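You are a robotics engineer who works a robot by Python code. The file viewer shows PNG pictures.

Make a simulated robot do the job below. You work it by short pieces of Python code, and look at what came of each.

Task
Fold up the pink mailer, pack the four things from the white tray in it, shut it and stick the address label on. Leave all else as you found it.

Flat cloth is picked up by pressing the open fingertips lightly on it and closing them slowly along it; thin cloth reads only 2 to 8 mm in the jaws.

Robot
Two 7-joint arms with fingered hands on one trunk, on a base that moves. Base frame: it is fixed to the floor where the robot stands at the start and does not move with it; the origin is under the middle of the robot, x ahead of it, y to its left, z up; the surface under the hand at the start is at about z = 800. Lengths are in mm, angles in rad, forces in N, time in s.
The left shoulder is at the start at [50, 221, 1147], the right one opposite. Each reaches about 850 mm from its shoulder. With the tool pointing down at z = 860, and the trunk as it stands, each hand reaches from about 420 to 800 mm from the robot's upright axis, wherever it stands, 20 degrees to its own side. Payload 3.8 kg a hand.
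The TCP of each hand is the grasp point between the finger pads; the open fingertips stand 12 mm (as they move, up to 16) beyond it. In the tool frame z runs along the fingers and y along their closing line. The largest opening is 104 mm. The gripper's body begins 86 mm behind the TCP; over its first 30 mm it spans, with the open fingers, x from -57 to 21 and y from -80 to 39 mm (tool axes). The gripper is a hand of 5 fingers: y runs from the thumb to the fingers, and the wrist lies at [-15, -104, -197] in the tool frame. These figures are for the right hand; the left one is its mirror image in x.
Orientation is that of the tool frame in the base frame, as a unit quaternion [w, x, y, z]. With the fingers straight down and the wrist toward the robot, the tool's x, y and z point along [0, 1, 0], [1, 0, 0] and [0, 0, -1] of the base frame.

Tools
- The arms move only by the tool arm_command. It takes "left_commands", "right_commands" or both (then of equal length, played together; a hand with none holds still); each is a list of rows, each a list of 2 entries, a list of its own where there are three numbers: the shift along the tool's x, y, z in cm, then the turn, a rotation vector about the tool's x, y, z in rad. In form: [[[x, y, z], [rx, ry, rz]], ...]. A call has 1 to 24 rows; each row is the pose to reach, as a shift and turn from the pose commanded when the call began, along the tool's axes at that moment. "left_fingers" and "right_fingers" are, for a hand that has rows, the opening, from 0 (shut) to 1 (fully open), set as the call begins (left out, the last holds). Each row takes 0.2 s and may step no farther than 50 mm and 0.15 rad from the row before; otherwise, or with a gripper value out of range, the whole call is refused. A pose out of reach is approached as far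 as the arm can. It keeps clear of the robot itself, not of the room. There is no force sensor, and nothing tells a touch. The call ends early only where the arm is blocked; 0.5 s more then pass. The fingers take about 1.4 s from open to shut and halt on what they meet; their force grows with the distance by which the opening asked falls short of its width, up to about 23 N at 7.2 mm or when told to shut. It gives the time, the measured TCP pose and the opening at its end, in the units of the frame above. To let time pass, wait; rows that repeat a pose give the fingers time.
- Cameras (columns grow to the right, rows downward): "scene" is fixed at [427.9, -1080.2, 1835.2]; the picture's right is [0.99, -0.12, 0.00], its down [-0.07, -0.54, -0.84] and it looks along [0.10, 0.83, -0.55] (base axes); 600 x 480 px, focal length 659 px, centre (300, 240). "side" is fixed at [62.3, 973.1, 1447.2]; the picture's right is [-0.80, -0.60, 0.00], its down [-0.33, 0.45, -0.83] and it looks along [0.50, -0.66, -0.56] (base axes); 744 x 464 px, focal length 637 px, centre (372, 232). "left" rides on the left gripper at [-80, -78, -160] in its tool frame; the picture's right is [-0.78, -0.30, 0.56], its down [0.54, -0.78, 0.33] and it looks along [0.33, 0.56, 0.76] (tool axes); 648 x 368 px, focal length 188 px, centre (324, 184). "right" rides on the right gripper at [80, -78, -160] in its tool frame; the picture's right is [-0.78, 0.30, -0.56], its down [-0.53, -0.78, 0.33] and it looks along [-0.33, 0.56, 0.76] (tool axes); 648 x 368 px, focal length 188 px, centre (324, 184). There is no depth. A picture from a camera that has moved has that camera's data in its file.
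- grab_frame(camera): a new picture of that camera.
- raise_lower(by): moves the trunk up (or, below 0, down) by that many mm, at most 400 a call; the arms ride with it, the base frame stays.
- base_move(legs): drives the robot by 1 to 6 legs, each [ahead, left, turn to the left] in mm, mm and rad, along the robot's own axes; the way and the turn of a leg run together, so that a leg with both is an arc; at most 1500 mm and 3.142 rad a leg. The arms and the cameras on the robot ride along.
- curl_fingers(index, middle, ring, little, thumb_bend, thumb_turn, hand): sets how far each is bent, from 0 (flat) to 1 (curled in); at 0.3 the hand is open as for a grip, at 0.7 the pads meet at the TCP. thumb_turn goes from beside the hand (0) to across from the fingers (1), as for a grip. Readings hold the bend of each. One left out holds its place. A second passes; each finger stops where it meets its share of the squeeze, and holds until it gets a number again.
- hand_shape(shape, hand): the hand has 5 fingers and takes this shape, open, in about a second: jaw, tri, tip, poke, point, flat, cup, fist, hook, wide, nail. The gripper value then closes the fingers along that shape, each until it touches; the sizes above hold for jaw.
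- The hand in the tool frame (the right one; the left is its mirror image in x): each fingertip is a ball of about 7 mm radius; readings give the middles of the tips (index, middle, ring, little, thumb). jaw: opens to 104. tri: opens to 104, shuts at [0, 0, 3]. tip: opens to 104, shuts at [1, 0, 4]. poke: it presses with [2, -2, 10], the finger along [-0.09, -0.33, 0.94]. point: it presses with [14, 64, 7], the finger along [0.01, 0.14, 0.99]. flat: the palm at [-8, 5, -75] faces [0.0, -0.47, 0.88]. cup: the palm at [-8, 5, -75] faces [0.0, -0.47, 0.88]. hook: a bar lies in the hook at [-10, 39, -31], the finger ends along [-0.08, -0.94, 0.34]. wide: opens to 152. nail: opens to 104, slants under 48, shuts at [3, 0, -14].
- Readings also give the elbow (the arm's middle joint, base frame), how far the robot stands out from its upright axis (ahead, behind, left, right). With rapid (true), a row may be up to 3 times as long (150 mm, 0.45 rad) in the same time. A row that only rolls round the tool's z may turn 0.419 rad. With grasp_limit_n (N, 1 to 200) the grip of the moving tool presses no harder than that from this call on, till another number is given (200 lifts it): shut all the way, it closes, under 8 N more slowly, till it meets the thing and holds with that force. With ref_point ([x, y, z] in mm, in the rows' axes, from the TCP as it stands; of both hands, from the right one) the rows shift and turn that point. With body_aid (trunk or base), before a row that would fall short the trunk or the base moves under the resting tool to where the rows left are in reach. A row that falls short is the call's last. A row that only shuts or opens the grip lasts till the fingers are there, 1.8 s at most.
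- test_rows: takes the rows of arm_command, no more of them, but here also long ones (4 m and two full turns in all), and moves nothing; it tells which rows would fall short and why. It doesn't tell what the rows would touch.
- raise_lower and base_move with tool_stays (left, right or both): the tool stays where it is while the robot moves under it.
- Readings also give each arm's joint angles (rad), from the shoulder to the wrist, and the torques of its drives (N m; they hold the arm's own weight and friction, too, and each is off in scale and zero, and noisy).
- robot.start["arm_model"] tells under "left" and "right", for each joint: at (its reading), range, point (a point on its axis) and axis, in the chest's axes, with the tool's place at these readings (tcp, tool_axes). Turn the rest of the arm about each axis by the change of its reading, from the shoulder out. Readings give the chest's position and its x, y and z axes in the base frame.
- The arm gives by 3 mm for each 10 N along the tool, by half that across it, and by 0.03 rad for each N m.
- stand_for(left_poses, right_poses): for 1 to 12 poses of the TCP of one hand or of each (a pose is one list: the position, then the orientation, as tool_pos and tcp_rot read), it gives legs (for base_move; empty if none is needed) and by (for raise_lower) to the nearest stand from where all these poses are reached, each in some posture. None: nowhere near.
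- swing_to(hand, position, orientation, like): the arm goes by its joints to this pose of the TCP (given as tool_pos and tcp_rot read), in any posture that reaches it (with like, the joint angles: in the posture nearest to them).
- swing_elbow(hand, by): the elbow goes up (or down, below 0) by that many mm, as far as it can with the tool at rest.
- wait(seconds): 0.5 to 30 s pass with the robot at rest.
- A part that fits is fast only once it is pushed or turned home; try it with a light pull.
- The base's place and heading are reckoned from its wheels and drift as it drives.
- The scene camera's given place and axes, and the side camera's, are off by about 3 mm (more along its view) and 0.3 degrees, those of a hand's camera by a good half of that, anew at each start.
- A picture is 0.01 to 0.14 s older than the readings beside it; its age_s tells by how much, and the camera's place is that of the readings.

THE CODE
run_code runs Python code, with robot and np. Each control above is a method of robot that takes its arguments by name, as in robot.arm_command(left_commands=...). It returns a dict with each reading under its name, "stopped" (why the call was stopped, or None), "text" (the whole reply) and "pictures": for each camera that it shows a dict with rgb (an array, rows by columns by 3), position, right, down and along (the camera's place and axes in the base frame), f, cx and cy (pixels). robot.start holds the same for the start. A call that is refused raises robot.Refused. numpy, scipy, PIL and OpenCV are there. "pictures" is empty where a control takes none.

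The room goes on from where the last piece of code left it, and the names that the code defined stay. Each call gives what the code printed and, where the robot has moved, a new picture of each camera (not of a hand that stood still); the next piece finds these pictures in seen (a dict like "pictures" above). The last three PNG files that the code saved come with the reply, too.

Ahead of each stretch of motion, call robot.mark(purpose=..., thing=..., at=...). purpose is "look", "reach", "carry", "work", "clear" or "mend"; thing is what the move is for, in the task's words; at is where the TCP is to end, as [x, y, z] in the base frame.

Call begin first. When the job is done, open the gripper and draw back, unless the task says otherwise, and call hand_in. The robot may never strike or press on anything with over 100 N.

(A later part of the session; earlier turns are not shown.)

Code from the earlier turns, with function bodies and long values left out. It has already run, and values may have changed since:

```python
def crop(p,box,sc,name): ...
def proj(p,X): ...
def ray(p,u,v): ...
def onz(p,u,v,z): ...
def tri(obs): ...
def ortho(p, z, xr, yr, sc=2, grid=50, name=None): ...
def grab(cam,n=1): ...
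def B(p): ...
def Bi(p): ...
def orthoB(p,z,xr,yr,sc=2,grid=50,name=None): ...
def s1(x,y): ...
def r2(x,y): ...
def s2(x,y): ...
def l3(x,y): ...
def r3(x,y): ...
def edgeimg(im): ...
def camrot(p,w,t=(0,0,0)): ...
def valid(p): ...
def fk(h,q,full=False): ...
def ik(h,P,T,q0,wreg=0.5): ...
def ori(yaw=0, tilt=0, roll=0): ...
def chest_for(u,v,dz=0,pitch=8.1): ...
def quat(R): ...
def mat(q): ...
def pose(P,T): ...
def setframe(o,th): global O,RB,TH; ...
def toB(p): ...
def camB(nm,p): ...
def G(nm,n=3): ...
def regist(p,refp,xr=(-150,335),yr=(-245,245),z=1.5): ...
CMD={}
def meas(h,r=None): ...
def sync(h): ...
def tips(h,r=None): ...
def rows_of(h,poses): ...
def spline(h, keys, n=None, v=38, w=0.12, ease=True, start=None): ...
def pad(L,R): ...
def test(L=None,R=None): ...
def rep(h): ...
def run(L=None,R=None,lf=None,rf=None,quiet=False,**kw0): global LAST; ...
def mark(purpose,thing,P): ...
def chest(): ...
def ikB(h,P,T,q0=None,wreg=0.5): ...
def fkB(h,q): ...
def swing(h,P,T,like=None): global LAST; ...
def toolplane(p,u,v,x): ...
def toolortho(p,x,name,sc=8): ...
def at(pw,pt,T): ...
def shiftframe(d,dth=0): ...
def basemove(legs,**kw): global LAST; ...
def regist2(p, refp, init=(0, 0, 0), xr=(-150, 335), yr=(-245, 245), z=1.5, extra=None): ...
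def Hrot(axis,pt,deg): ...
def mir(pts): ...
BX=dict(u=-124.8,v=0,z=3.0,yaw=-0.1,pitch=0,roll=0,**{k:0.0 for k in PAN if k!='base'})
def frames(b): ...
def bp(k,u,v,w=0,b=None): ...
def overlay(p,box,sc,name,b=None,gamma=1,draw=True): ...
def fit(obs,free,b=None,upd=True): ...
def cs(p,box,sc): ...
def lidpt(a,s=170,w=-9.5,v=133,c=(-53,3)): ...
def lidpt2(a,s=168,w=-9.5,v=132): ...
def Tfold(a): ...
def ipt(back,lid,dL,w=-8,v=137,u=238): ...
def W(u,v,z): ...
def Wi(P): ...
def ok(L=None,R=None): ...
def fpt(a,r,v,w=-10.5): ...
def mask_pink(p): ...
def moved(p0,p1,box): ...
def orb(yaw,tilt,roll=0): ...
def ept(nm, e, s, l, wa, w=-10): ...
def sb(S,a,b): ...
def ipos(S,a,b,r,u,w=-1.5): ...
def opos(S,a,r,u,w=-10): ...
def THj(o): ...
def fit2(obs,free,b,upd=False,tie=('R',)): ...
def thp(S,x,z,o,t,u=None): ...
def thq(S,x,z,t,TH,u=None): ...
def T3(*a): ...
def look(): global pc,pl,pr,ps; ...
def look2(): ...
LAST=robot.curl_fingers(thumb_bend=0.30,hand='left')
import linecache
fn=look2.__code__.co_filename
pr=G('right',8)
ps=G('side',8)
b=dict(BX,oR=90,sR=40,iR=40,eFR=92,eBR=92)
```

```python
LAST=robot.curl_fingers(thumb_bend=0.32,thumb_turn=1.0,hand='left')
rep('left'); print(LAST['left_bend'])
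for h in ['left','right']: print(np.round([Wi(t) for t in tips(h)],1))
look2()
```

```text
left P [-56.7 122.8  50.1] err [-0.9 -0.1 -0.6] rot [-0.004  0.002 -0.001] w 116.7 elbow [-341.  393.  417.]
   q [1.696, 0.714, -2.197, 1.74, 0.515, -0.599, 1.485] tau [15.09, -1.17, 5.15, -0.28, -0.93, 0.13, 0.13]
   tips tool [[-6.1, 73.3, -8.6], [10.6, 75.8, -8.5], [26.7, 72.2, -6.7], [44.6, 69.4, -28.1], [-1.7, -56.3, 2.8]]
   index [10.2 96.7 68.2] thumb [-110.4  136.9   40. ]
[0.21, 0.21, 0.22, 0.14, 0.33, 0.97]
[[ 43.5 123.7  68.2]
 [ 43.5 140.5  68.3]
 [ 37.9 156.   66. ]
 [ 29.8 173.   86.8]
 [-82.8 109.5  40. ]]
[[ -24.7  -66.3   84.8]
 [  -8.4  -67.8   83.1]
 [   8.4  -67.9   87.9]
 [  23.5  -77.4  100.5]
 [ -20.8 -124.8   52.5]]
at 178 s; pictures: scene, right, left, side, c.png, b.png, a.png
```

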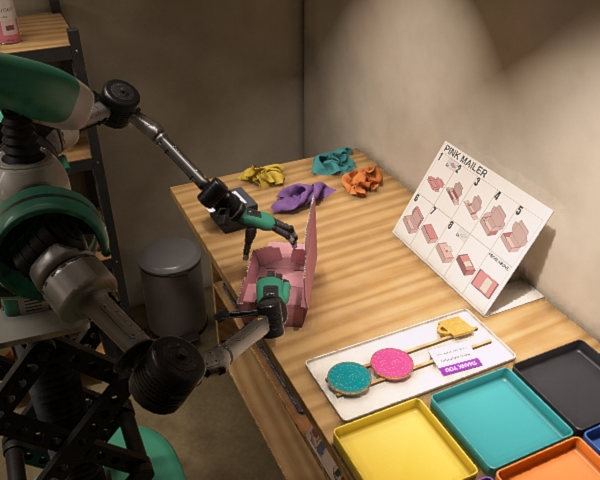

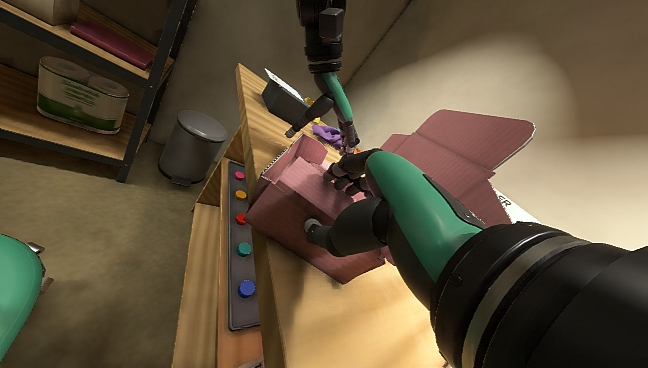

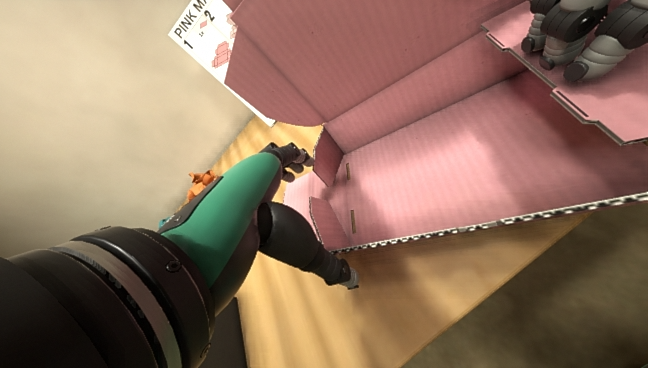

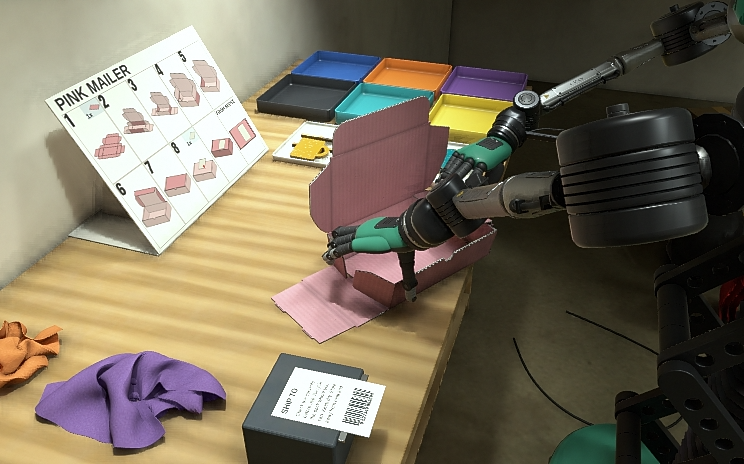

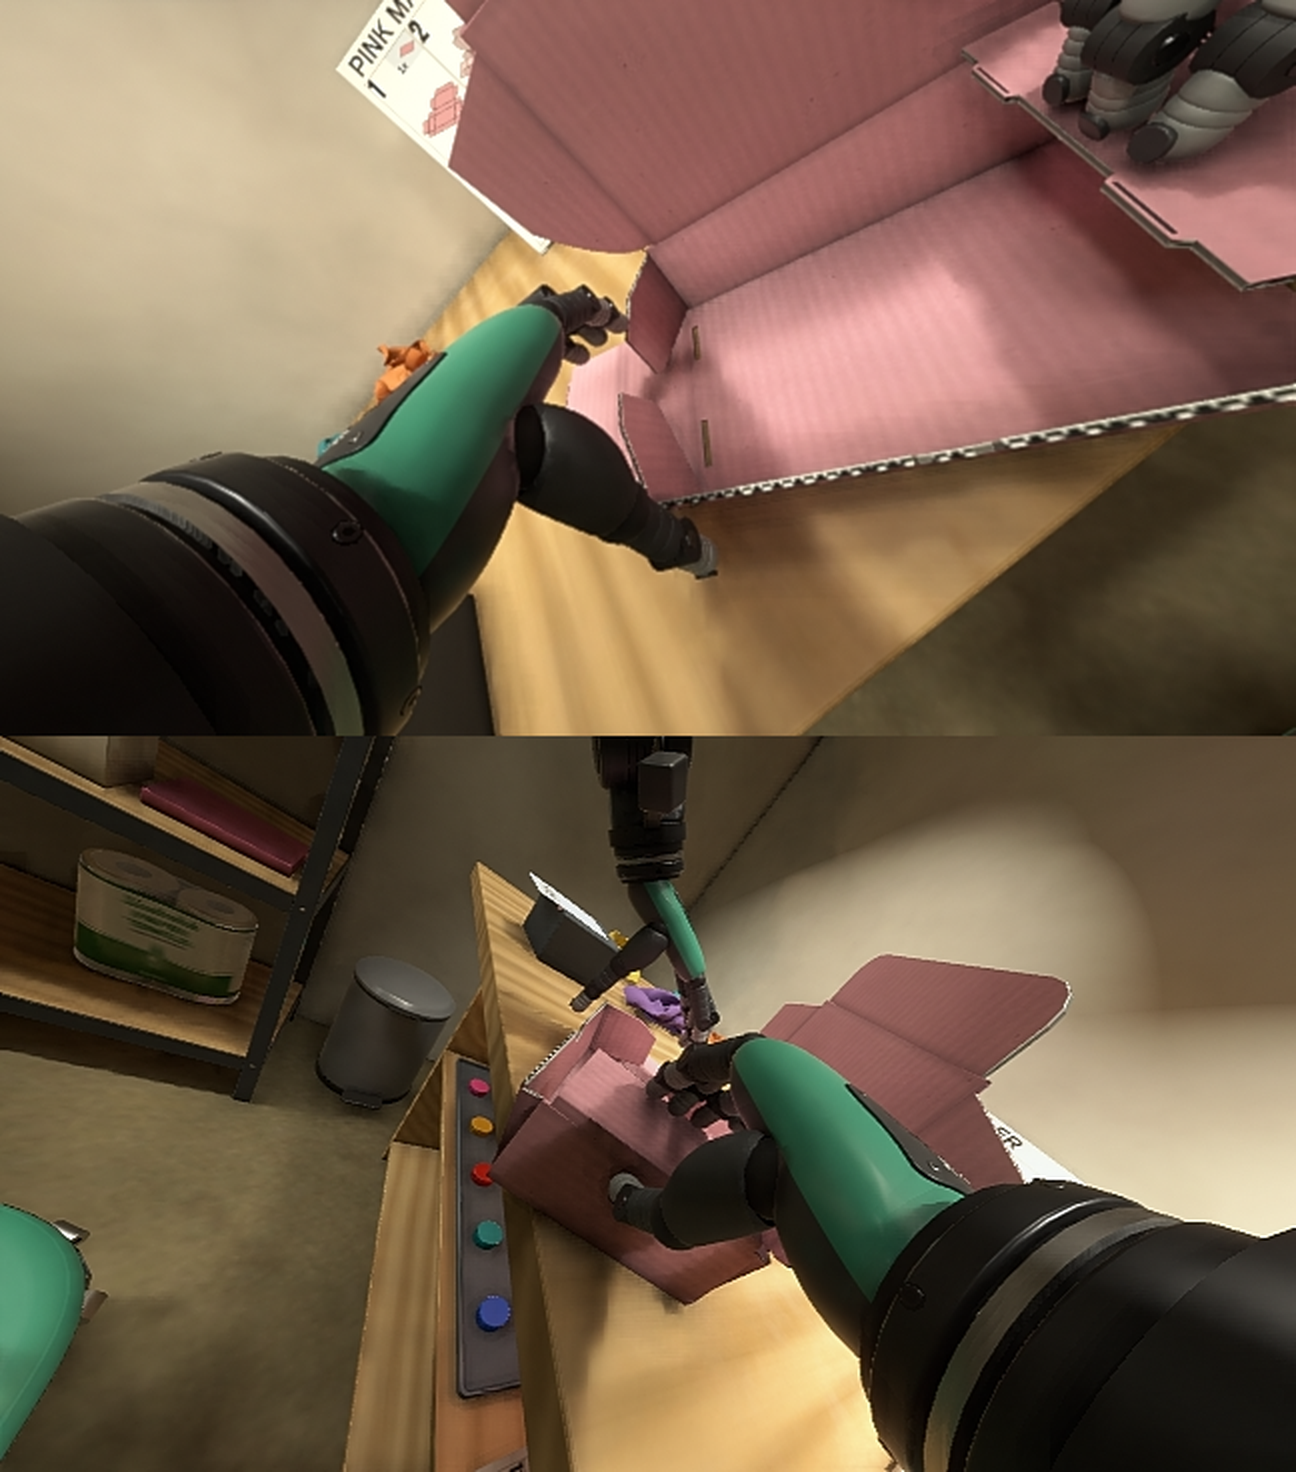

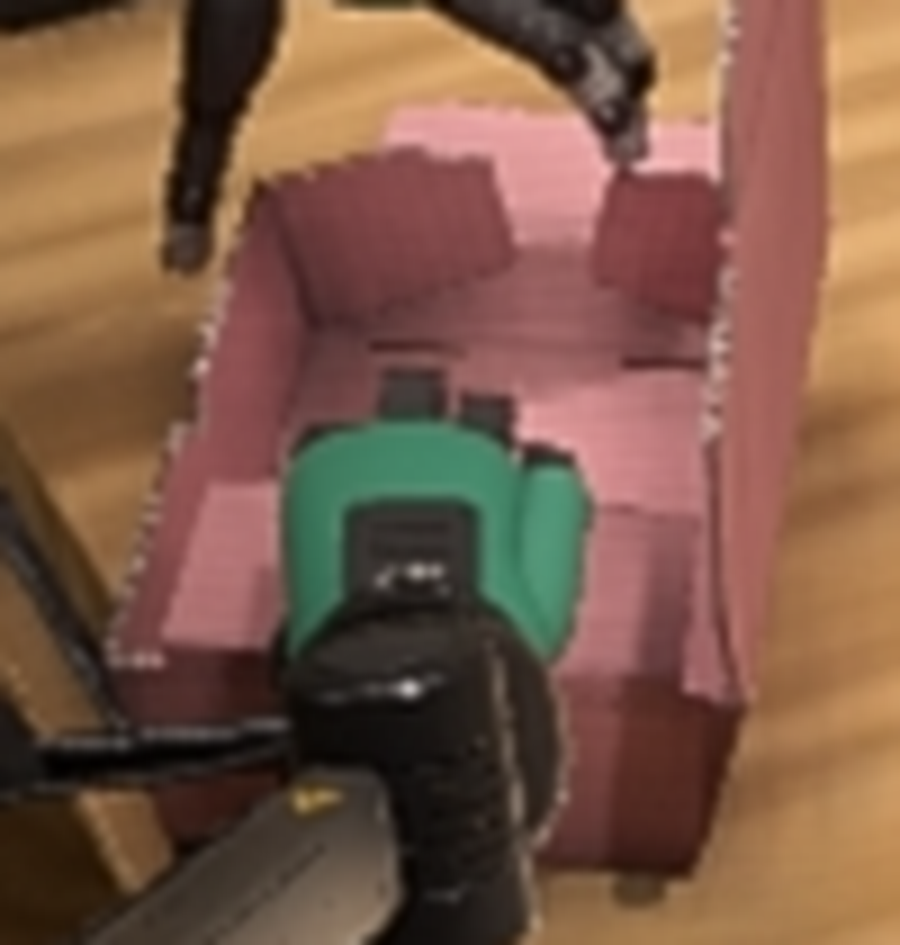

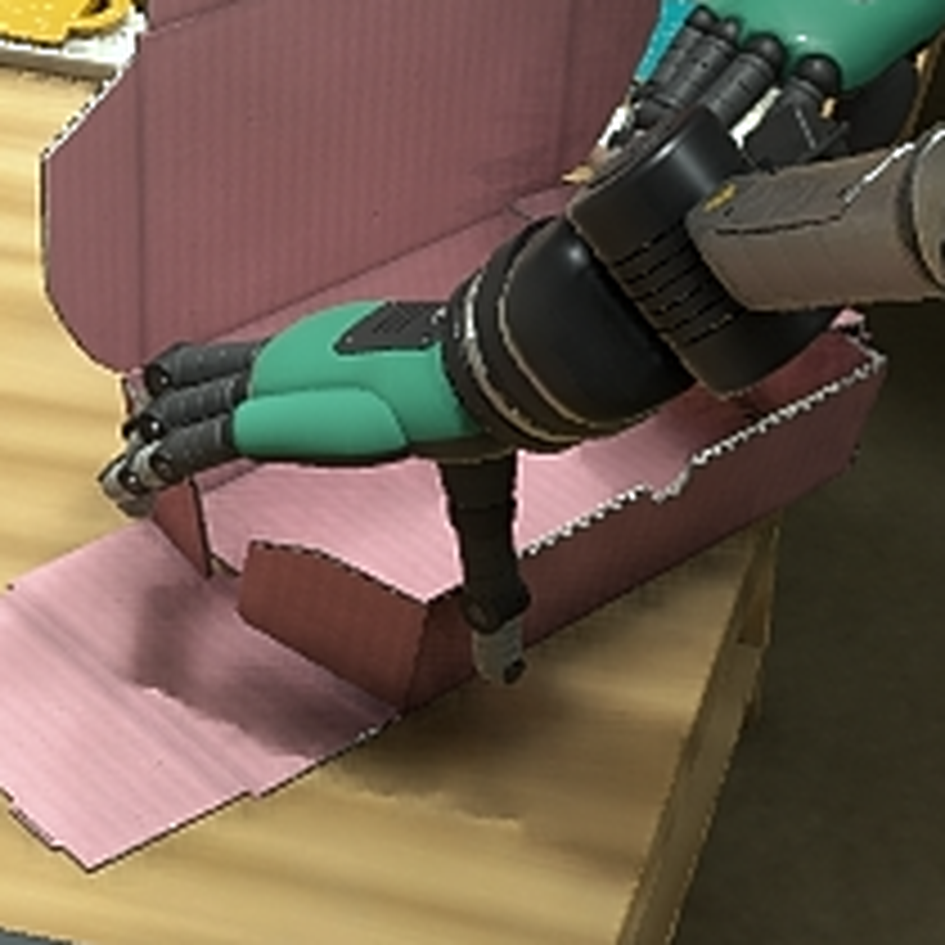

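```python
ps=G('side',5);pc=G('scene',5);pl=G('left',5);pr=G('right',5)
s=cs(ps,(300,150),4.5); c=cs(pc,(225,230),9); l=cs(pl,(0,0),2); r=lambda x,y,k,u,v:(pr,x/2,(y-736)/2,k,u,v)
obs=[s(92,868,'iL',-66,240),s(8,588,'oL',73,176),s(258,797,'oL',-73,176),s(428,603,'front',-131,113),s(886,360,'front',-131,-113),s(250,543,'eFL',-113,180),
c(385,103,'iL',-66,240),c(260,186,'front',-131,113),c(110,660,'front',-131,-113),c(620,172,'eBL',113,180),c(490,158,'eFL',-113,180),c(693,874,'base',72,-116),
l(648,250,'back',131,113),l(693,308,'base',72,113),l(696,327,'base',50,110),l(696,359,'base',26,110),l(704,421,'base',-26,110),l(709,466,'base',-50,110),l(655,372,'eBL',77,178),l(448,166,'dL',247,155),
r(687,1303,'base',72,-116),r(492,1176,'base',-72,-116),r(524,1087,'front',-131,-113),r(608,1006,'front',-131,113)]
b=fit2(obs,['u','v','yaw','front','back','eFL','eBL','lid'],BX,upd=True)
b=dict(BX,oR=90,sR=39,iR=39,eFR=95,eBR=95)
overlay(ps,(260,80,530,380),3.6,'a.png',b)
overlay(pr,(235,100,405,290),5,'b.png',b,gamma=0.6)
overlay(pl,(200,0,648,368),2.8,'c.png',b)
for h in ['left','right']: print(np.round([Wi(t) for t in tips(h)],1))
for q in [(129,113),(126,157),(113,180)]: print(q,np.round(Wi(bp('eBL',*q)),1))
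```

```text
{'u': -73.3, 'v': -0.3, 'yaw': -31.3, 'front': 78.4, 'back': 75.0, 'eFL': 69.7, 'eBL': 73.2, 'lid': 19.5} res [-0.1, 0.7, 0.9, -0.9, 0.7, -0.2, 0.4, -0.7, 0.6, -0.7, 0.4, 0.6, 0.8, 0.7, -0.3, -0.9, -0.5, -0.3, -0.3, -0.4, -0.2, 0.5, -0.1, 0.2, -2.0, -1.8, -2.3, -0.0, -1.0, 1.0, 0.4, -1.6, 0.0, 1.8, -0.5, -1.9, -0.2, -1.6, -2.9, -0.4, 0.5, 1.8, -2.4, 0.2, 0.6, -0.5, 0.7, -2.4]
[[  21.   126.2   68.2]
 [  19.1  143.    68.3]
 [  11.8  157.7   66. ]
 [   1.8  173.7   86.8]
 [-103.    98.    40. ]]
[[ -25.5  -70.3   84.8]
 [  -9.1  -69.9   83.1]
 [   7.6  -68.1   87.9]
 [  23.6  -75.8  100.5]
 [ -15.  -127.9   52.5]]
(129, 113) [ 86.7 113.   58.1]
(126, 157) [ 45.2 125.7  66. ]
(113, 180) [ 20.6 132.4  59.2]
at 178 s; pictures: a.png, b.png, c.png
```

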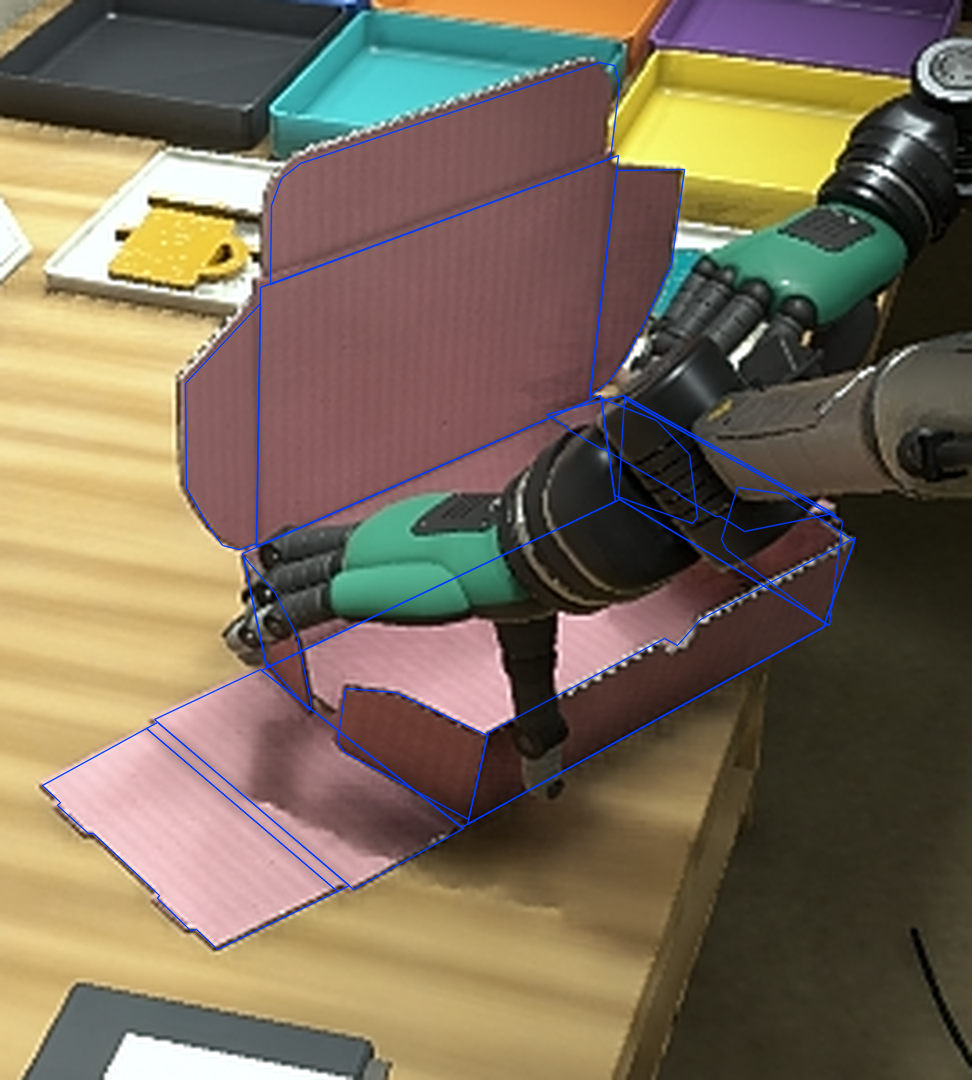

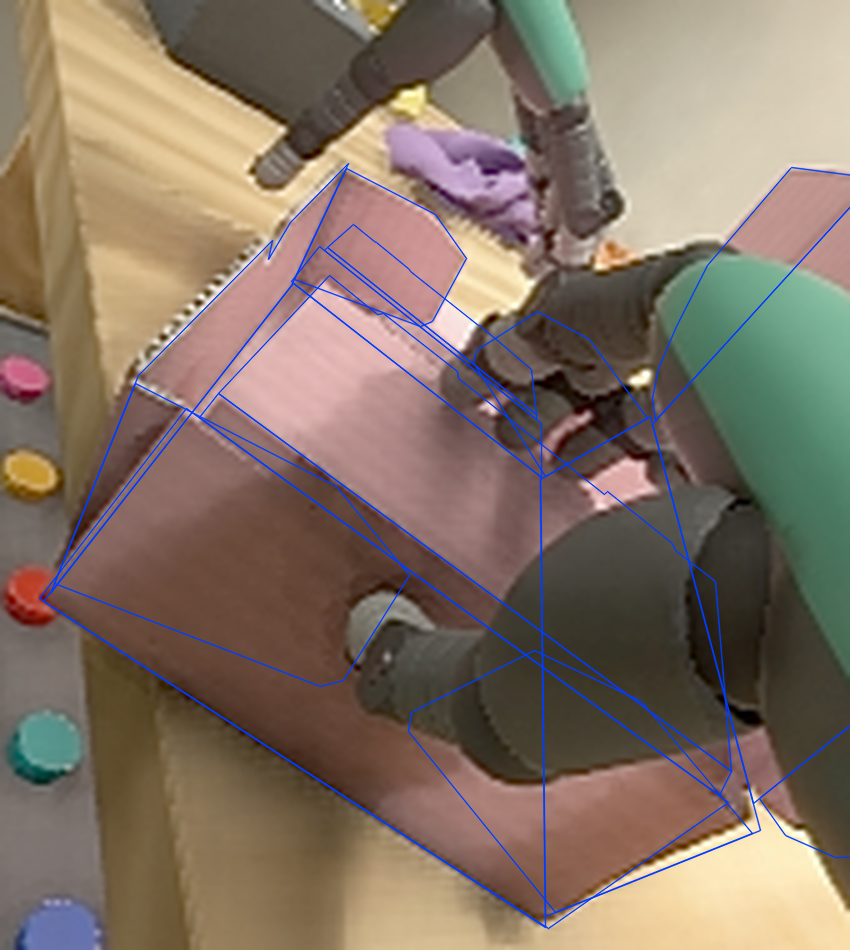

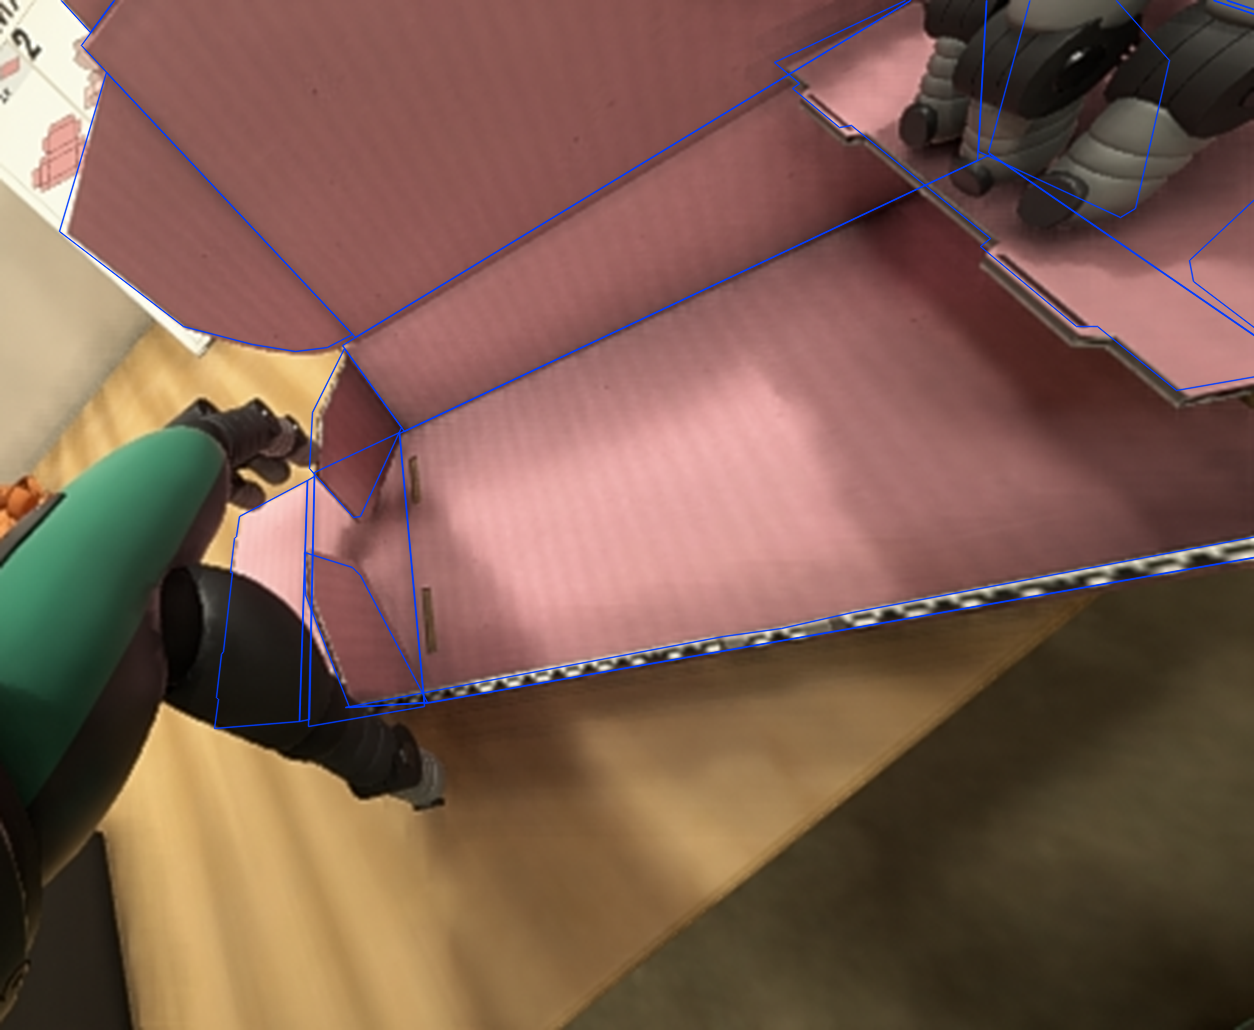

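```python
mark('reach','back-left ear of the pink mailer',W(-25,115,50))
LAST=robot.curl_fingers(index=0.10,middle=0.12,ring=0.12,little=0.12,hand='left')
tt=np.array(LAST['left_fingertips']); print(tt)
IX=tt[0]; TH=tt[4]
for t in [0,-4,-8]:
    T=orb(12,t); P,_=at(W(50,124.5,78),IX,T); print(t,np.round([Wi(P+T@x) for x in tt],1).tolist())
```

```text
[[ -9.7  85.9 -12.3]
 [ 10.9  82.9  -3.2]
 [ 29.8  85.2 -10.7]
 [ 48.7  69.1 -28.8]
 [  0.4 -56.8   2.4]]
0 [[50.0, 124.5, 78.0], [42.8, 144.0, 68.9], [41.1, 163.0, 76.4], [21.4, 178.1, 94.5], [-91.7, 104.7, 63.3]]
-4 [[50.0, 124.5, 78.0], [42.2, 143.9, 69.1], [41.0, 163.0, 76.5], [22.6, 178.4, 95.6], [-92.3, 104.6, 73.3]]
-8 [[50.0, 124.5, 78.0], [41.6, 143.8, 69.4], [40.9, 162.9, 76.5], [23.8, 178.6, 96.7], [-92.3, 104.6, 83.3]]
at 179 s; pictures: scene, left, side
```

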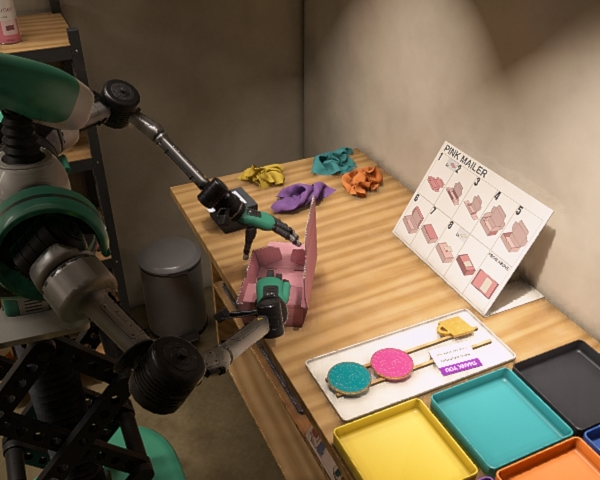

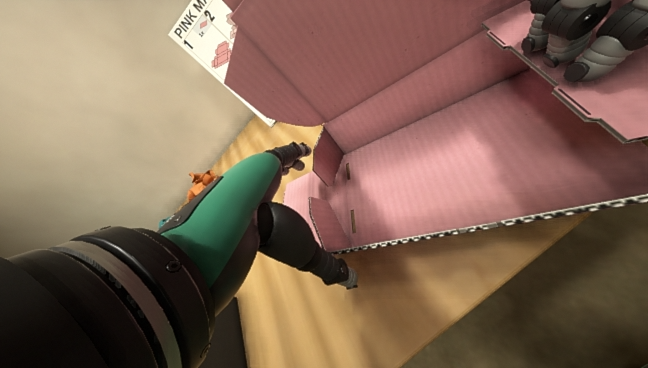

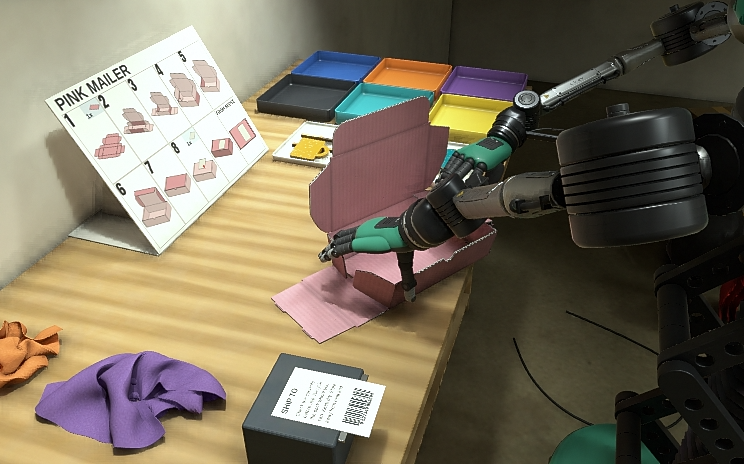

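```python
T=orb(10,2)
keys=[at(W(42,125,79),IX,orb(12,4)),at(W(49.5,124.5,77),IX,T),at(W(49.5,124.5,73),IX,T)]
L=spline('left',keys,v=10)
print(len(L),ok(L=L))
mark('reach','back-left ear of the pink mailer',keys[-1][0])
run(L=L)
for h in ['left']: print(np.round([Wi(t) for t in tips(h)],1))
look2()
overlay(pl,(270,110,360,200),10,'c.png',draw=False,gamma=0.7)
```

```text
4 True
EXTRA ["left joints allow a turn about the tool's z of: [0.175, -2.443]"]
left P [-43.8 120.6  56.5] err [-1.5  0.2 -1.2] rot [ 0.001  0.002 -0.006] w 129.6 elbow [-334.  380.  426.]
   q [1.73, 0.658, -2.189, 1.618, 0.908, -0.511, 1.087] tau [16.88, -1.23, 5.64, -1.28, -0.82, 0.51, 0.2]
   tips tool [[-8.3, 86.0, -13.7], [10.8, 88.4, -6.5], [29.8, 85.2, -10.7], [48.7, 69.1, -28.8], [-1.2, -57.5, 2.3]]
   index [32.6 81.4 73. ] thumb [-97.7 140.7  52.3]
[[ 48.  124.8  73. ]
 [ 47.4 144.1  65.9]
 [ 40.9 162.2  70. ]
 [ 21.3 178.1  87.5]
 [-94.  107.8  52.3]]
at 181 s; pictures: scene, left, side, b.png, a.png, c.png
```

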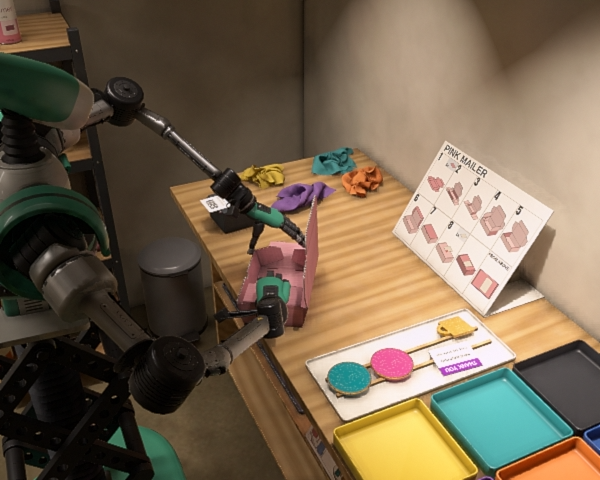

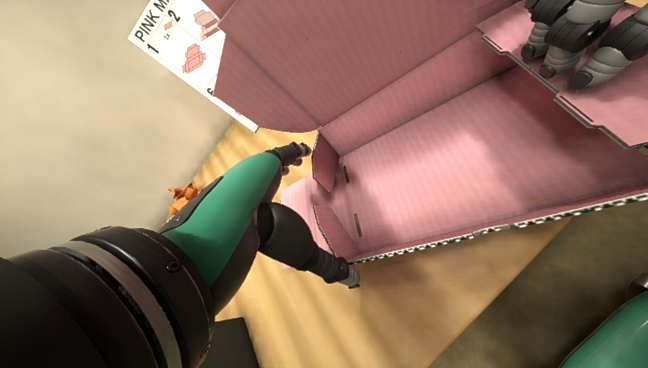

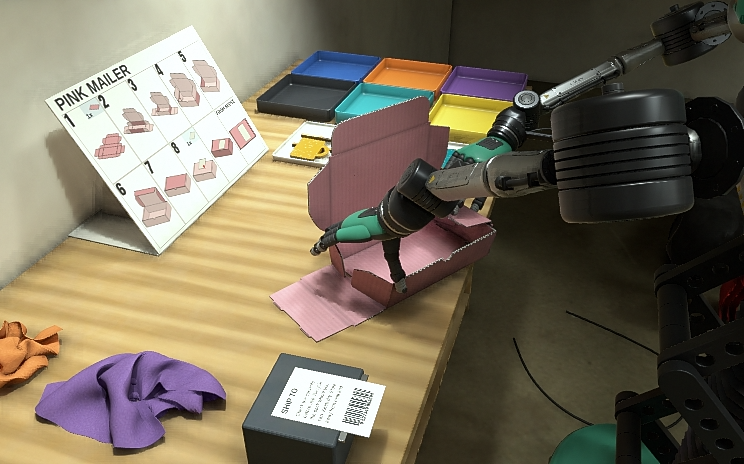

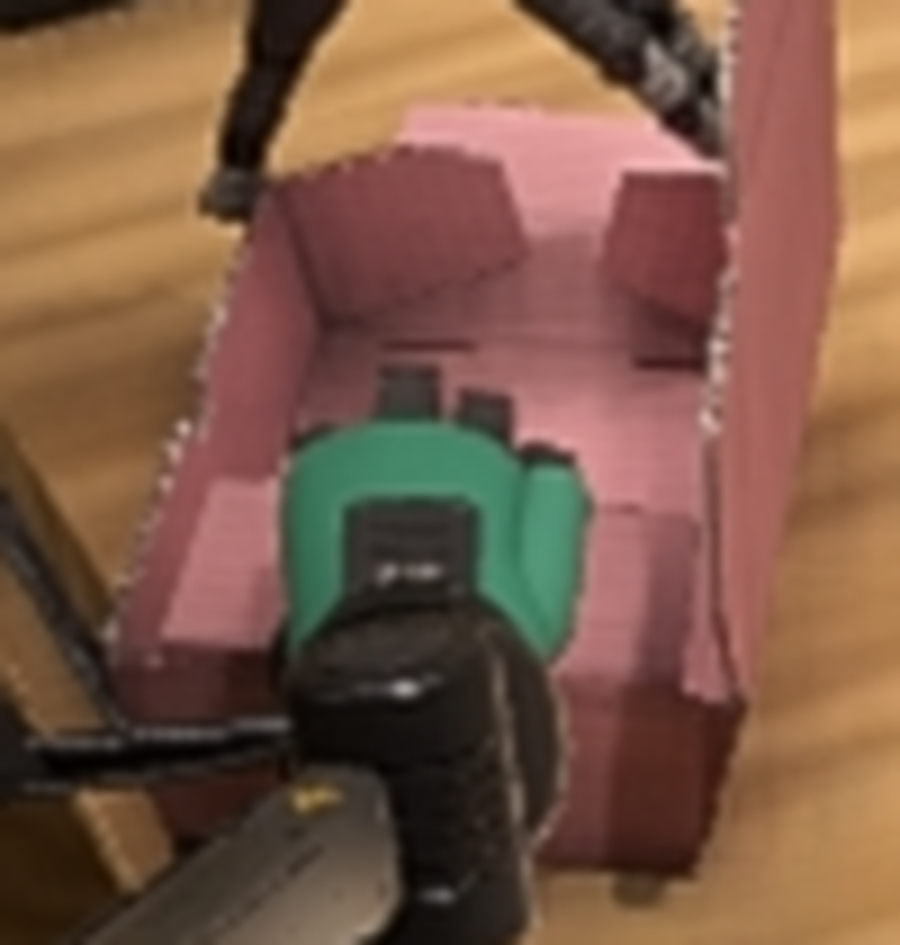

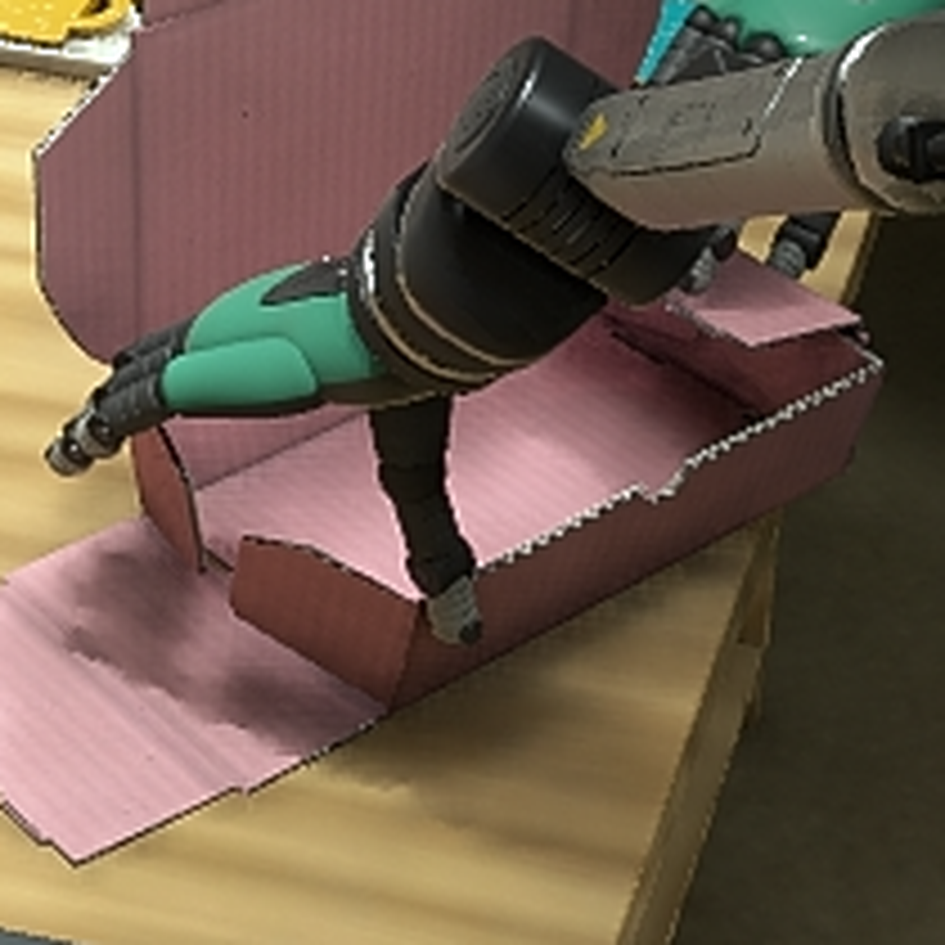

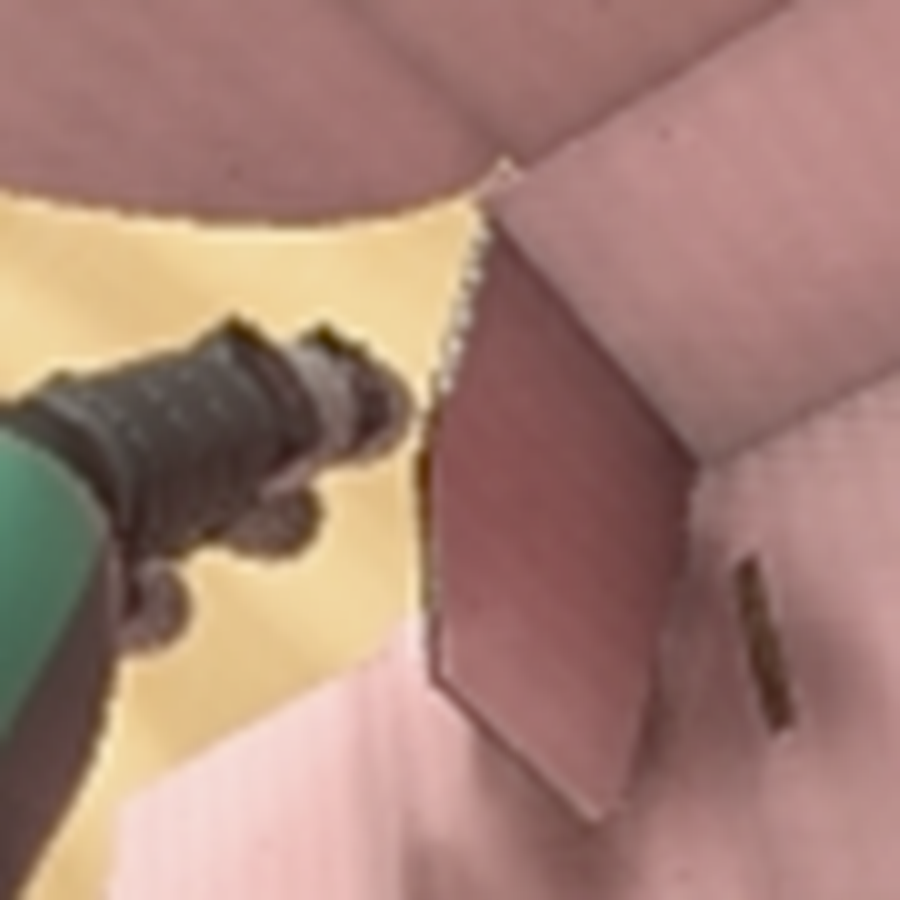

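```python
IX=np.array([-9,86,-13.])
I0=Wi(CMD['left'][0]+CMD['left'][1]@IX); print(I0)
def ix(du,dz,t,dv=0): return at(W(I0[0]+du,I0[1]+dv,I0[2]+dz),IX,orb(10,t))
keys=[ix(0.5,-4.5,1),ix(-4.5,-7.7,0),ix(-9.5,-11.3,-1),ix(-14,-15.5,-2)]
L=spline('left',keys,v=4)
print(len(L),ok(L=L))
mark('work','back wall of the pink mailer',keys[-1][0])
run(L=L)
for h in ['left','right']: print(np.round([Wi(t) for t in tips(h)],1))
look2()
overlay(pl,(270,110,360,200),10,'c.png',draw=False,gamma=0.7)
```

```text
[ 49.45280855 125.2024775   73.70306353]
7 True
EXTRA ["left joints allow a turn about the tool's z of: [0.175, -2.443]"]
left P [-55.9 127.7  47.6] err [-0.7 -0.4 -0.6] rot [-0.002 -0.003 -0.004] w 132.0 elbow [-336.  381.  419.]
   q [1.698, 0.675, -2.155, 1.616, 1.0, -0.557, 0.979] tau [15.48, -0.48, 4.72, 0.07, -0.68, 0.31, 0.15]
   tips tool [[-8.7, 87.7, -15.5], [10.8, 88.4, -6.5], [29.8, 85.2, -10.7], [48.7, 69.1, -28.8], [0.1, -57.1, 1.5]]
   index [22.9 87.2 60.4] thumb [-109.   148.7   47.9]
[[  36.8  124.8   60.4]
 [  33.9  144.    51.3]
 [  27.6  162.2   55.6]
 [   9.1  178.3   74.2]
 [-107.9  108.8   47.9]]
[[ -25.5  -71.    83.6]
 [  -7.   -71.    82.5]
 [   7.9  -67.7   87.1]
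 [  23.9  -75.4   99.7]
 [ -14.7 -127.5   51.7]]
at 183 s; pictures: scene, left, side, b.png, a.png, c.png
```

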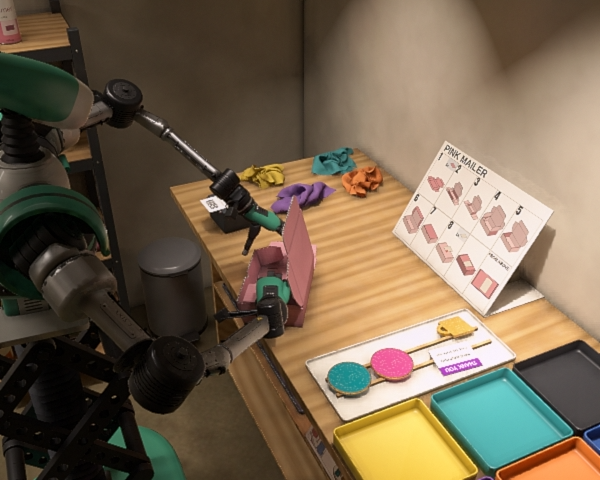

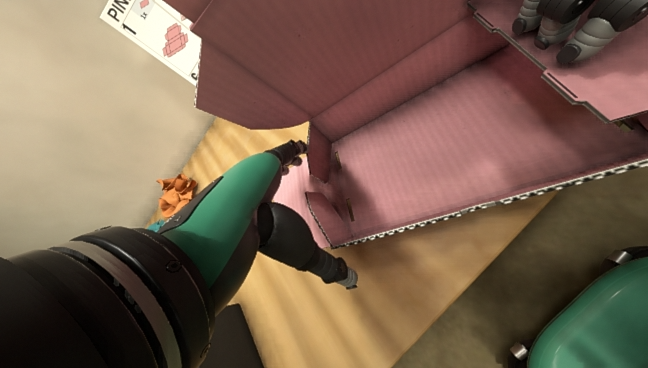

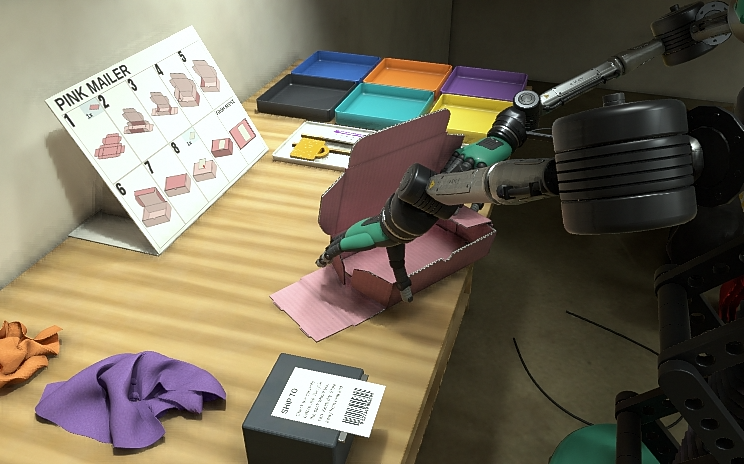

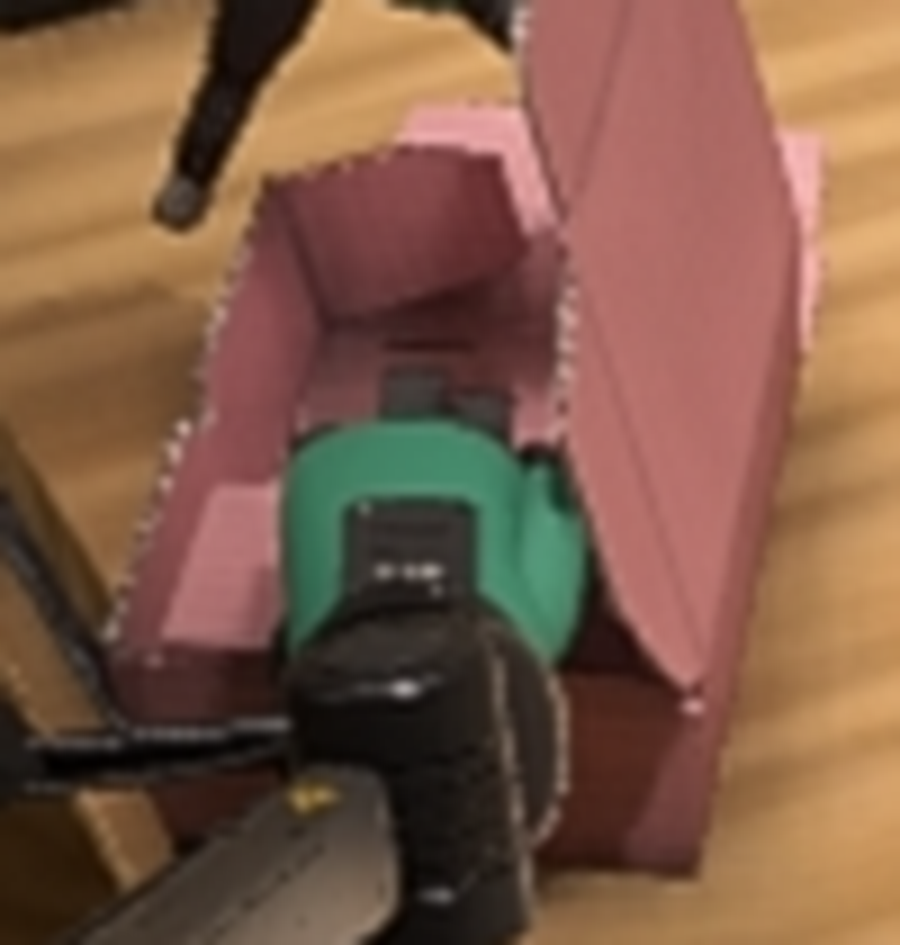

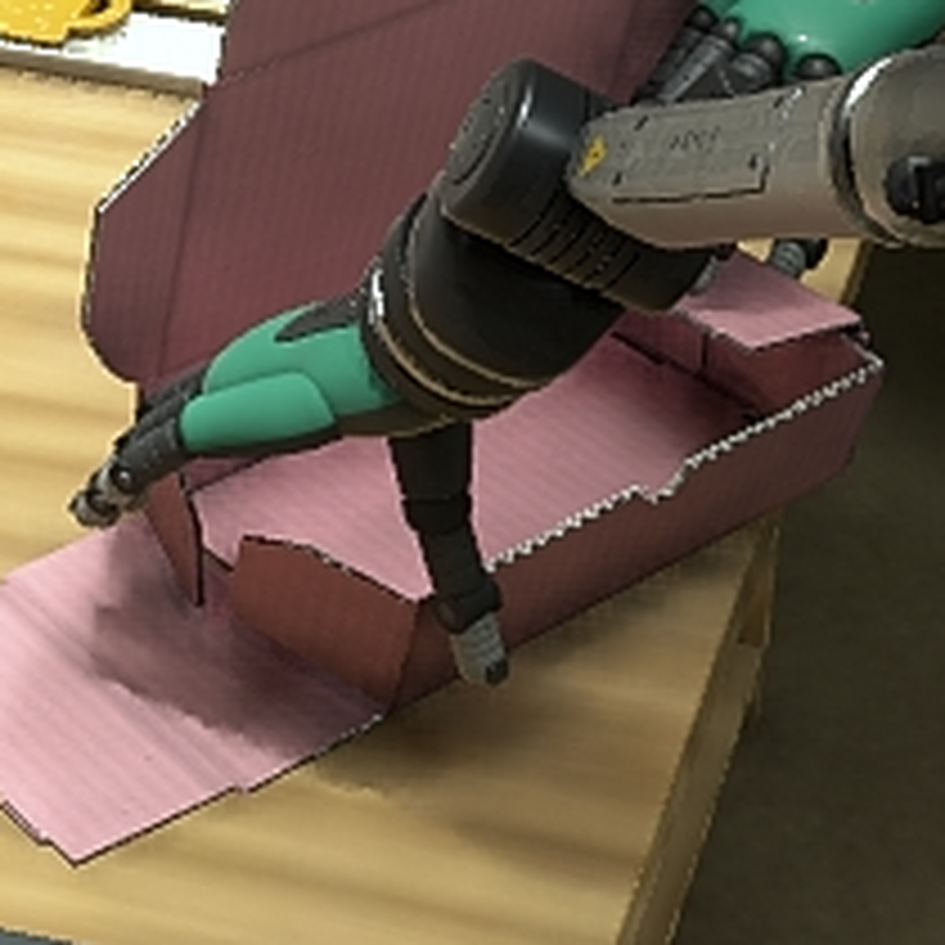

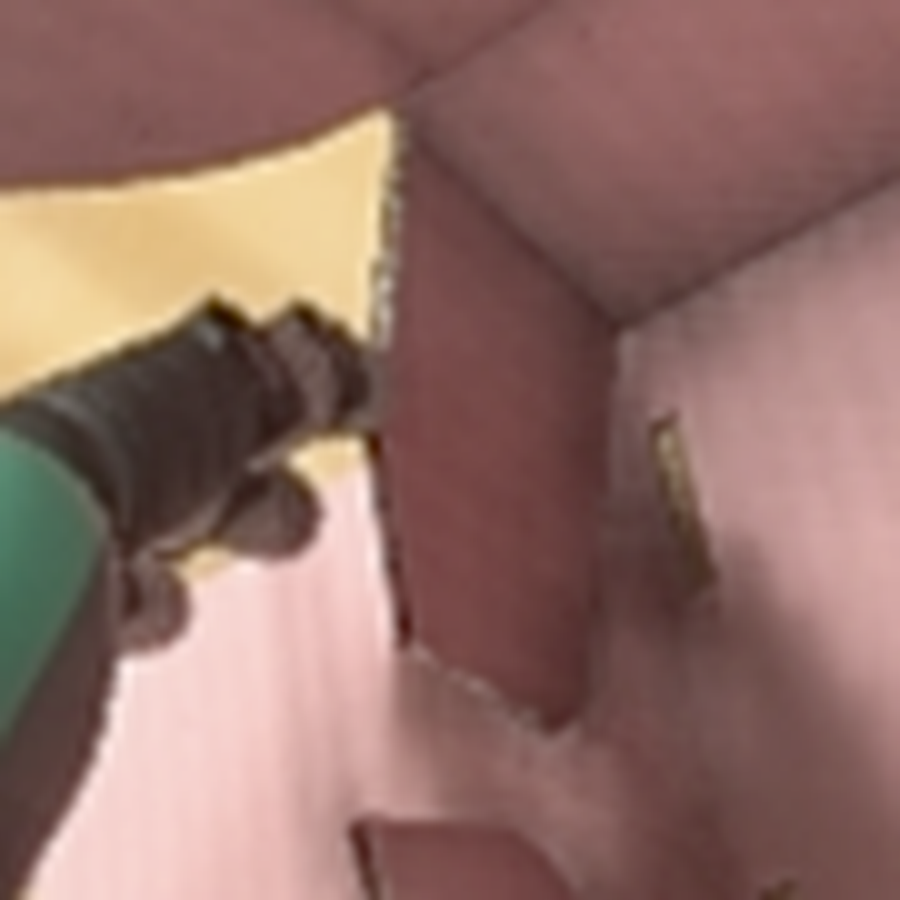

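```python
mark('work','front wall of the pink mailer',CMD['left'][0])
LAST=robot.curl_fingers(thumb_bend=0.53,hand='left')
print(LAST['left_bend'],LAST['left_fingertips'])
for h in ['left','right']: print(np.round([Wi(t) for t in tips(h)],1))
look()
b=dict(BX,u=BX['u']+2,yaw=BX['yaw']-1,front=88,back=90,oR=90,sR=39,iR=39,eFR=92,eBR=92)
overlay(ps,(260,80,530,380),3.6,'a.png',b)
overlay(pr,(235,100,405,290),5,'b.png',b,gamma=0.6)
overlay(pl,(200,0,648,368),2.8,'c.png',b)
```

```text
[0.11, 0.12, 0.11, 0.13, 0.33, 1.0] [[-10.6, 85.1, -13.2], [10.8, 88.4, -6.5], [29.8, 85.2, -10.7], [48.7, 69.1, -28.8], [1.6, -47.1, 3.3]]
[[ 35.2 124.4  60.6]
 [ 34.7 146.   53.8]
 [ 28.4 164.2  58. ]
 [  9.8 180.2  76.4]
 [-97.5 113.9  47.2]]
[[ -25.   -71.2   83.6]
 [  -9.3  -71.9   82.4]
 [   8.3  -68.    87.2]
 [  24.3  -75.8   99.7]
 [ -14.4 -127.7   51.7]]
at 184 s; pictures: scene, left, side, a.png, b.png, c.png
```

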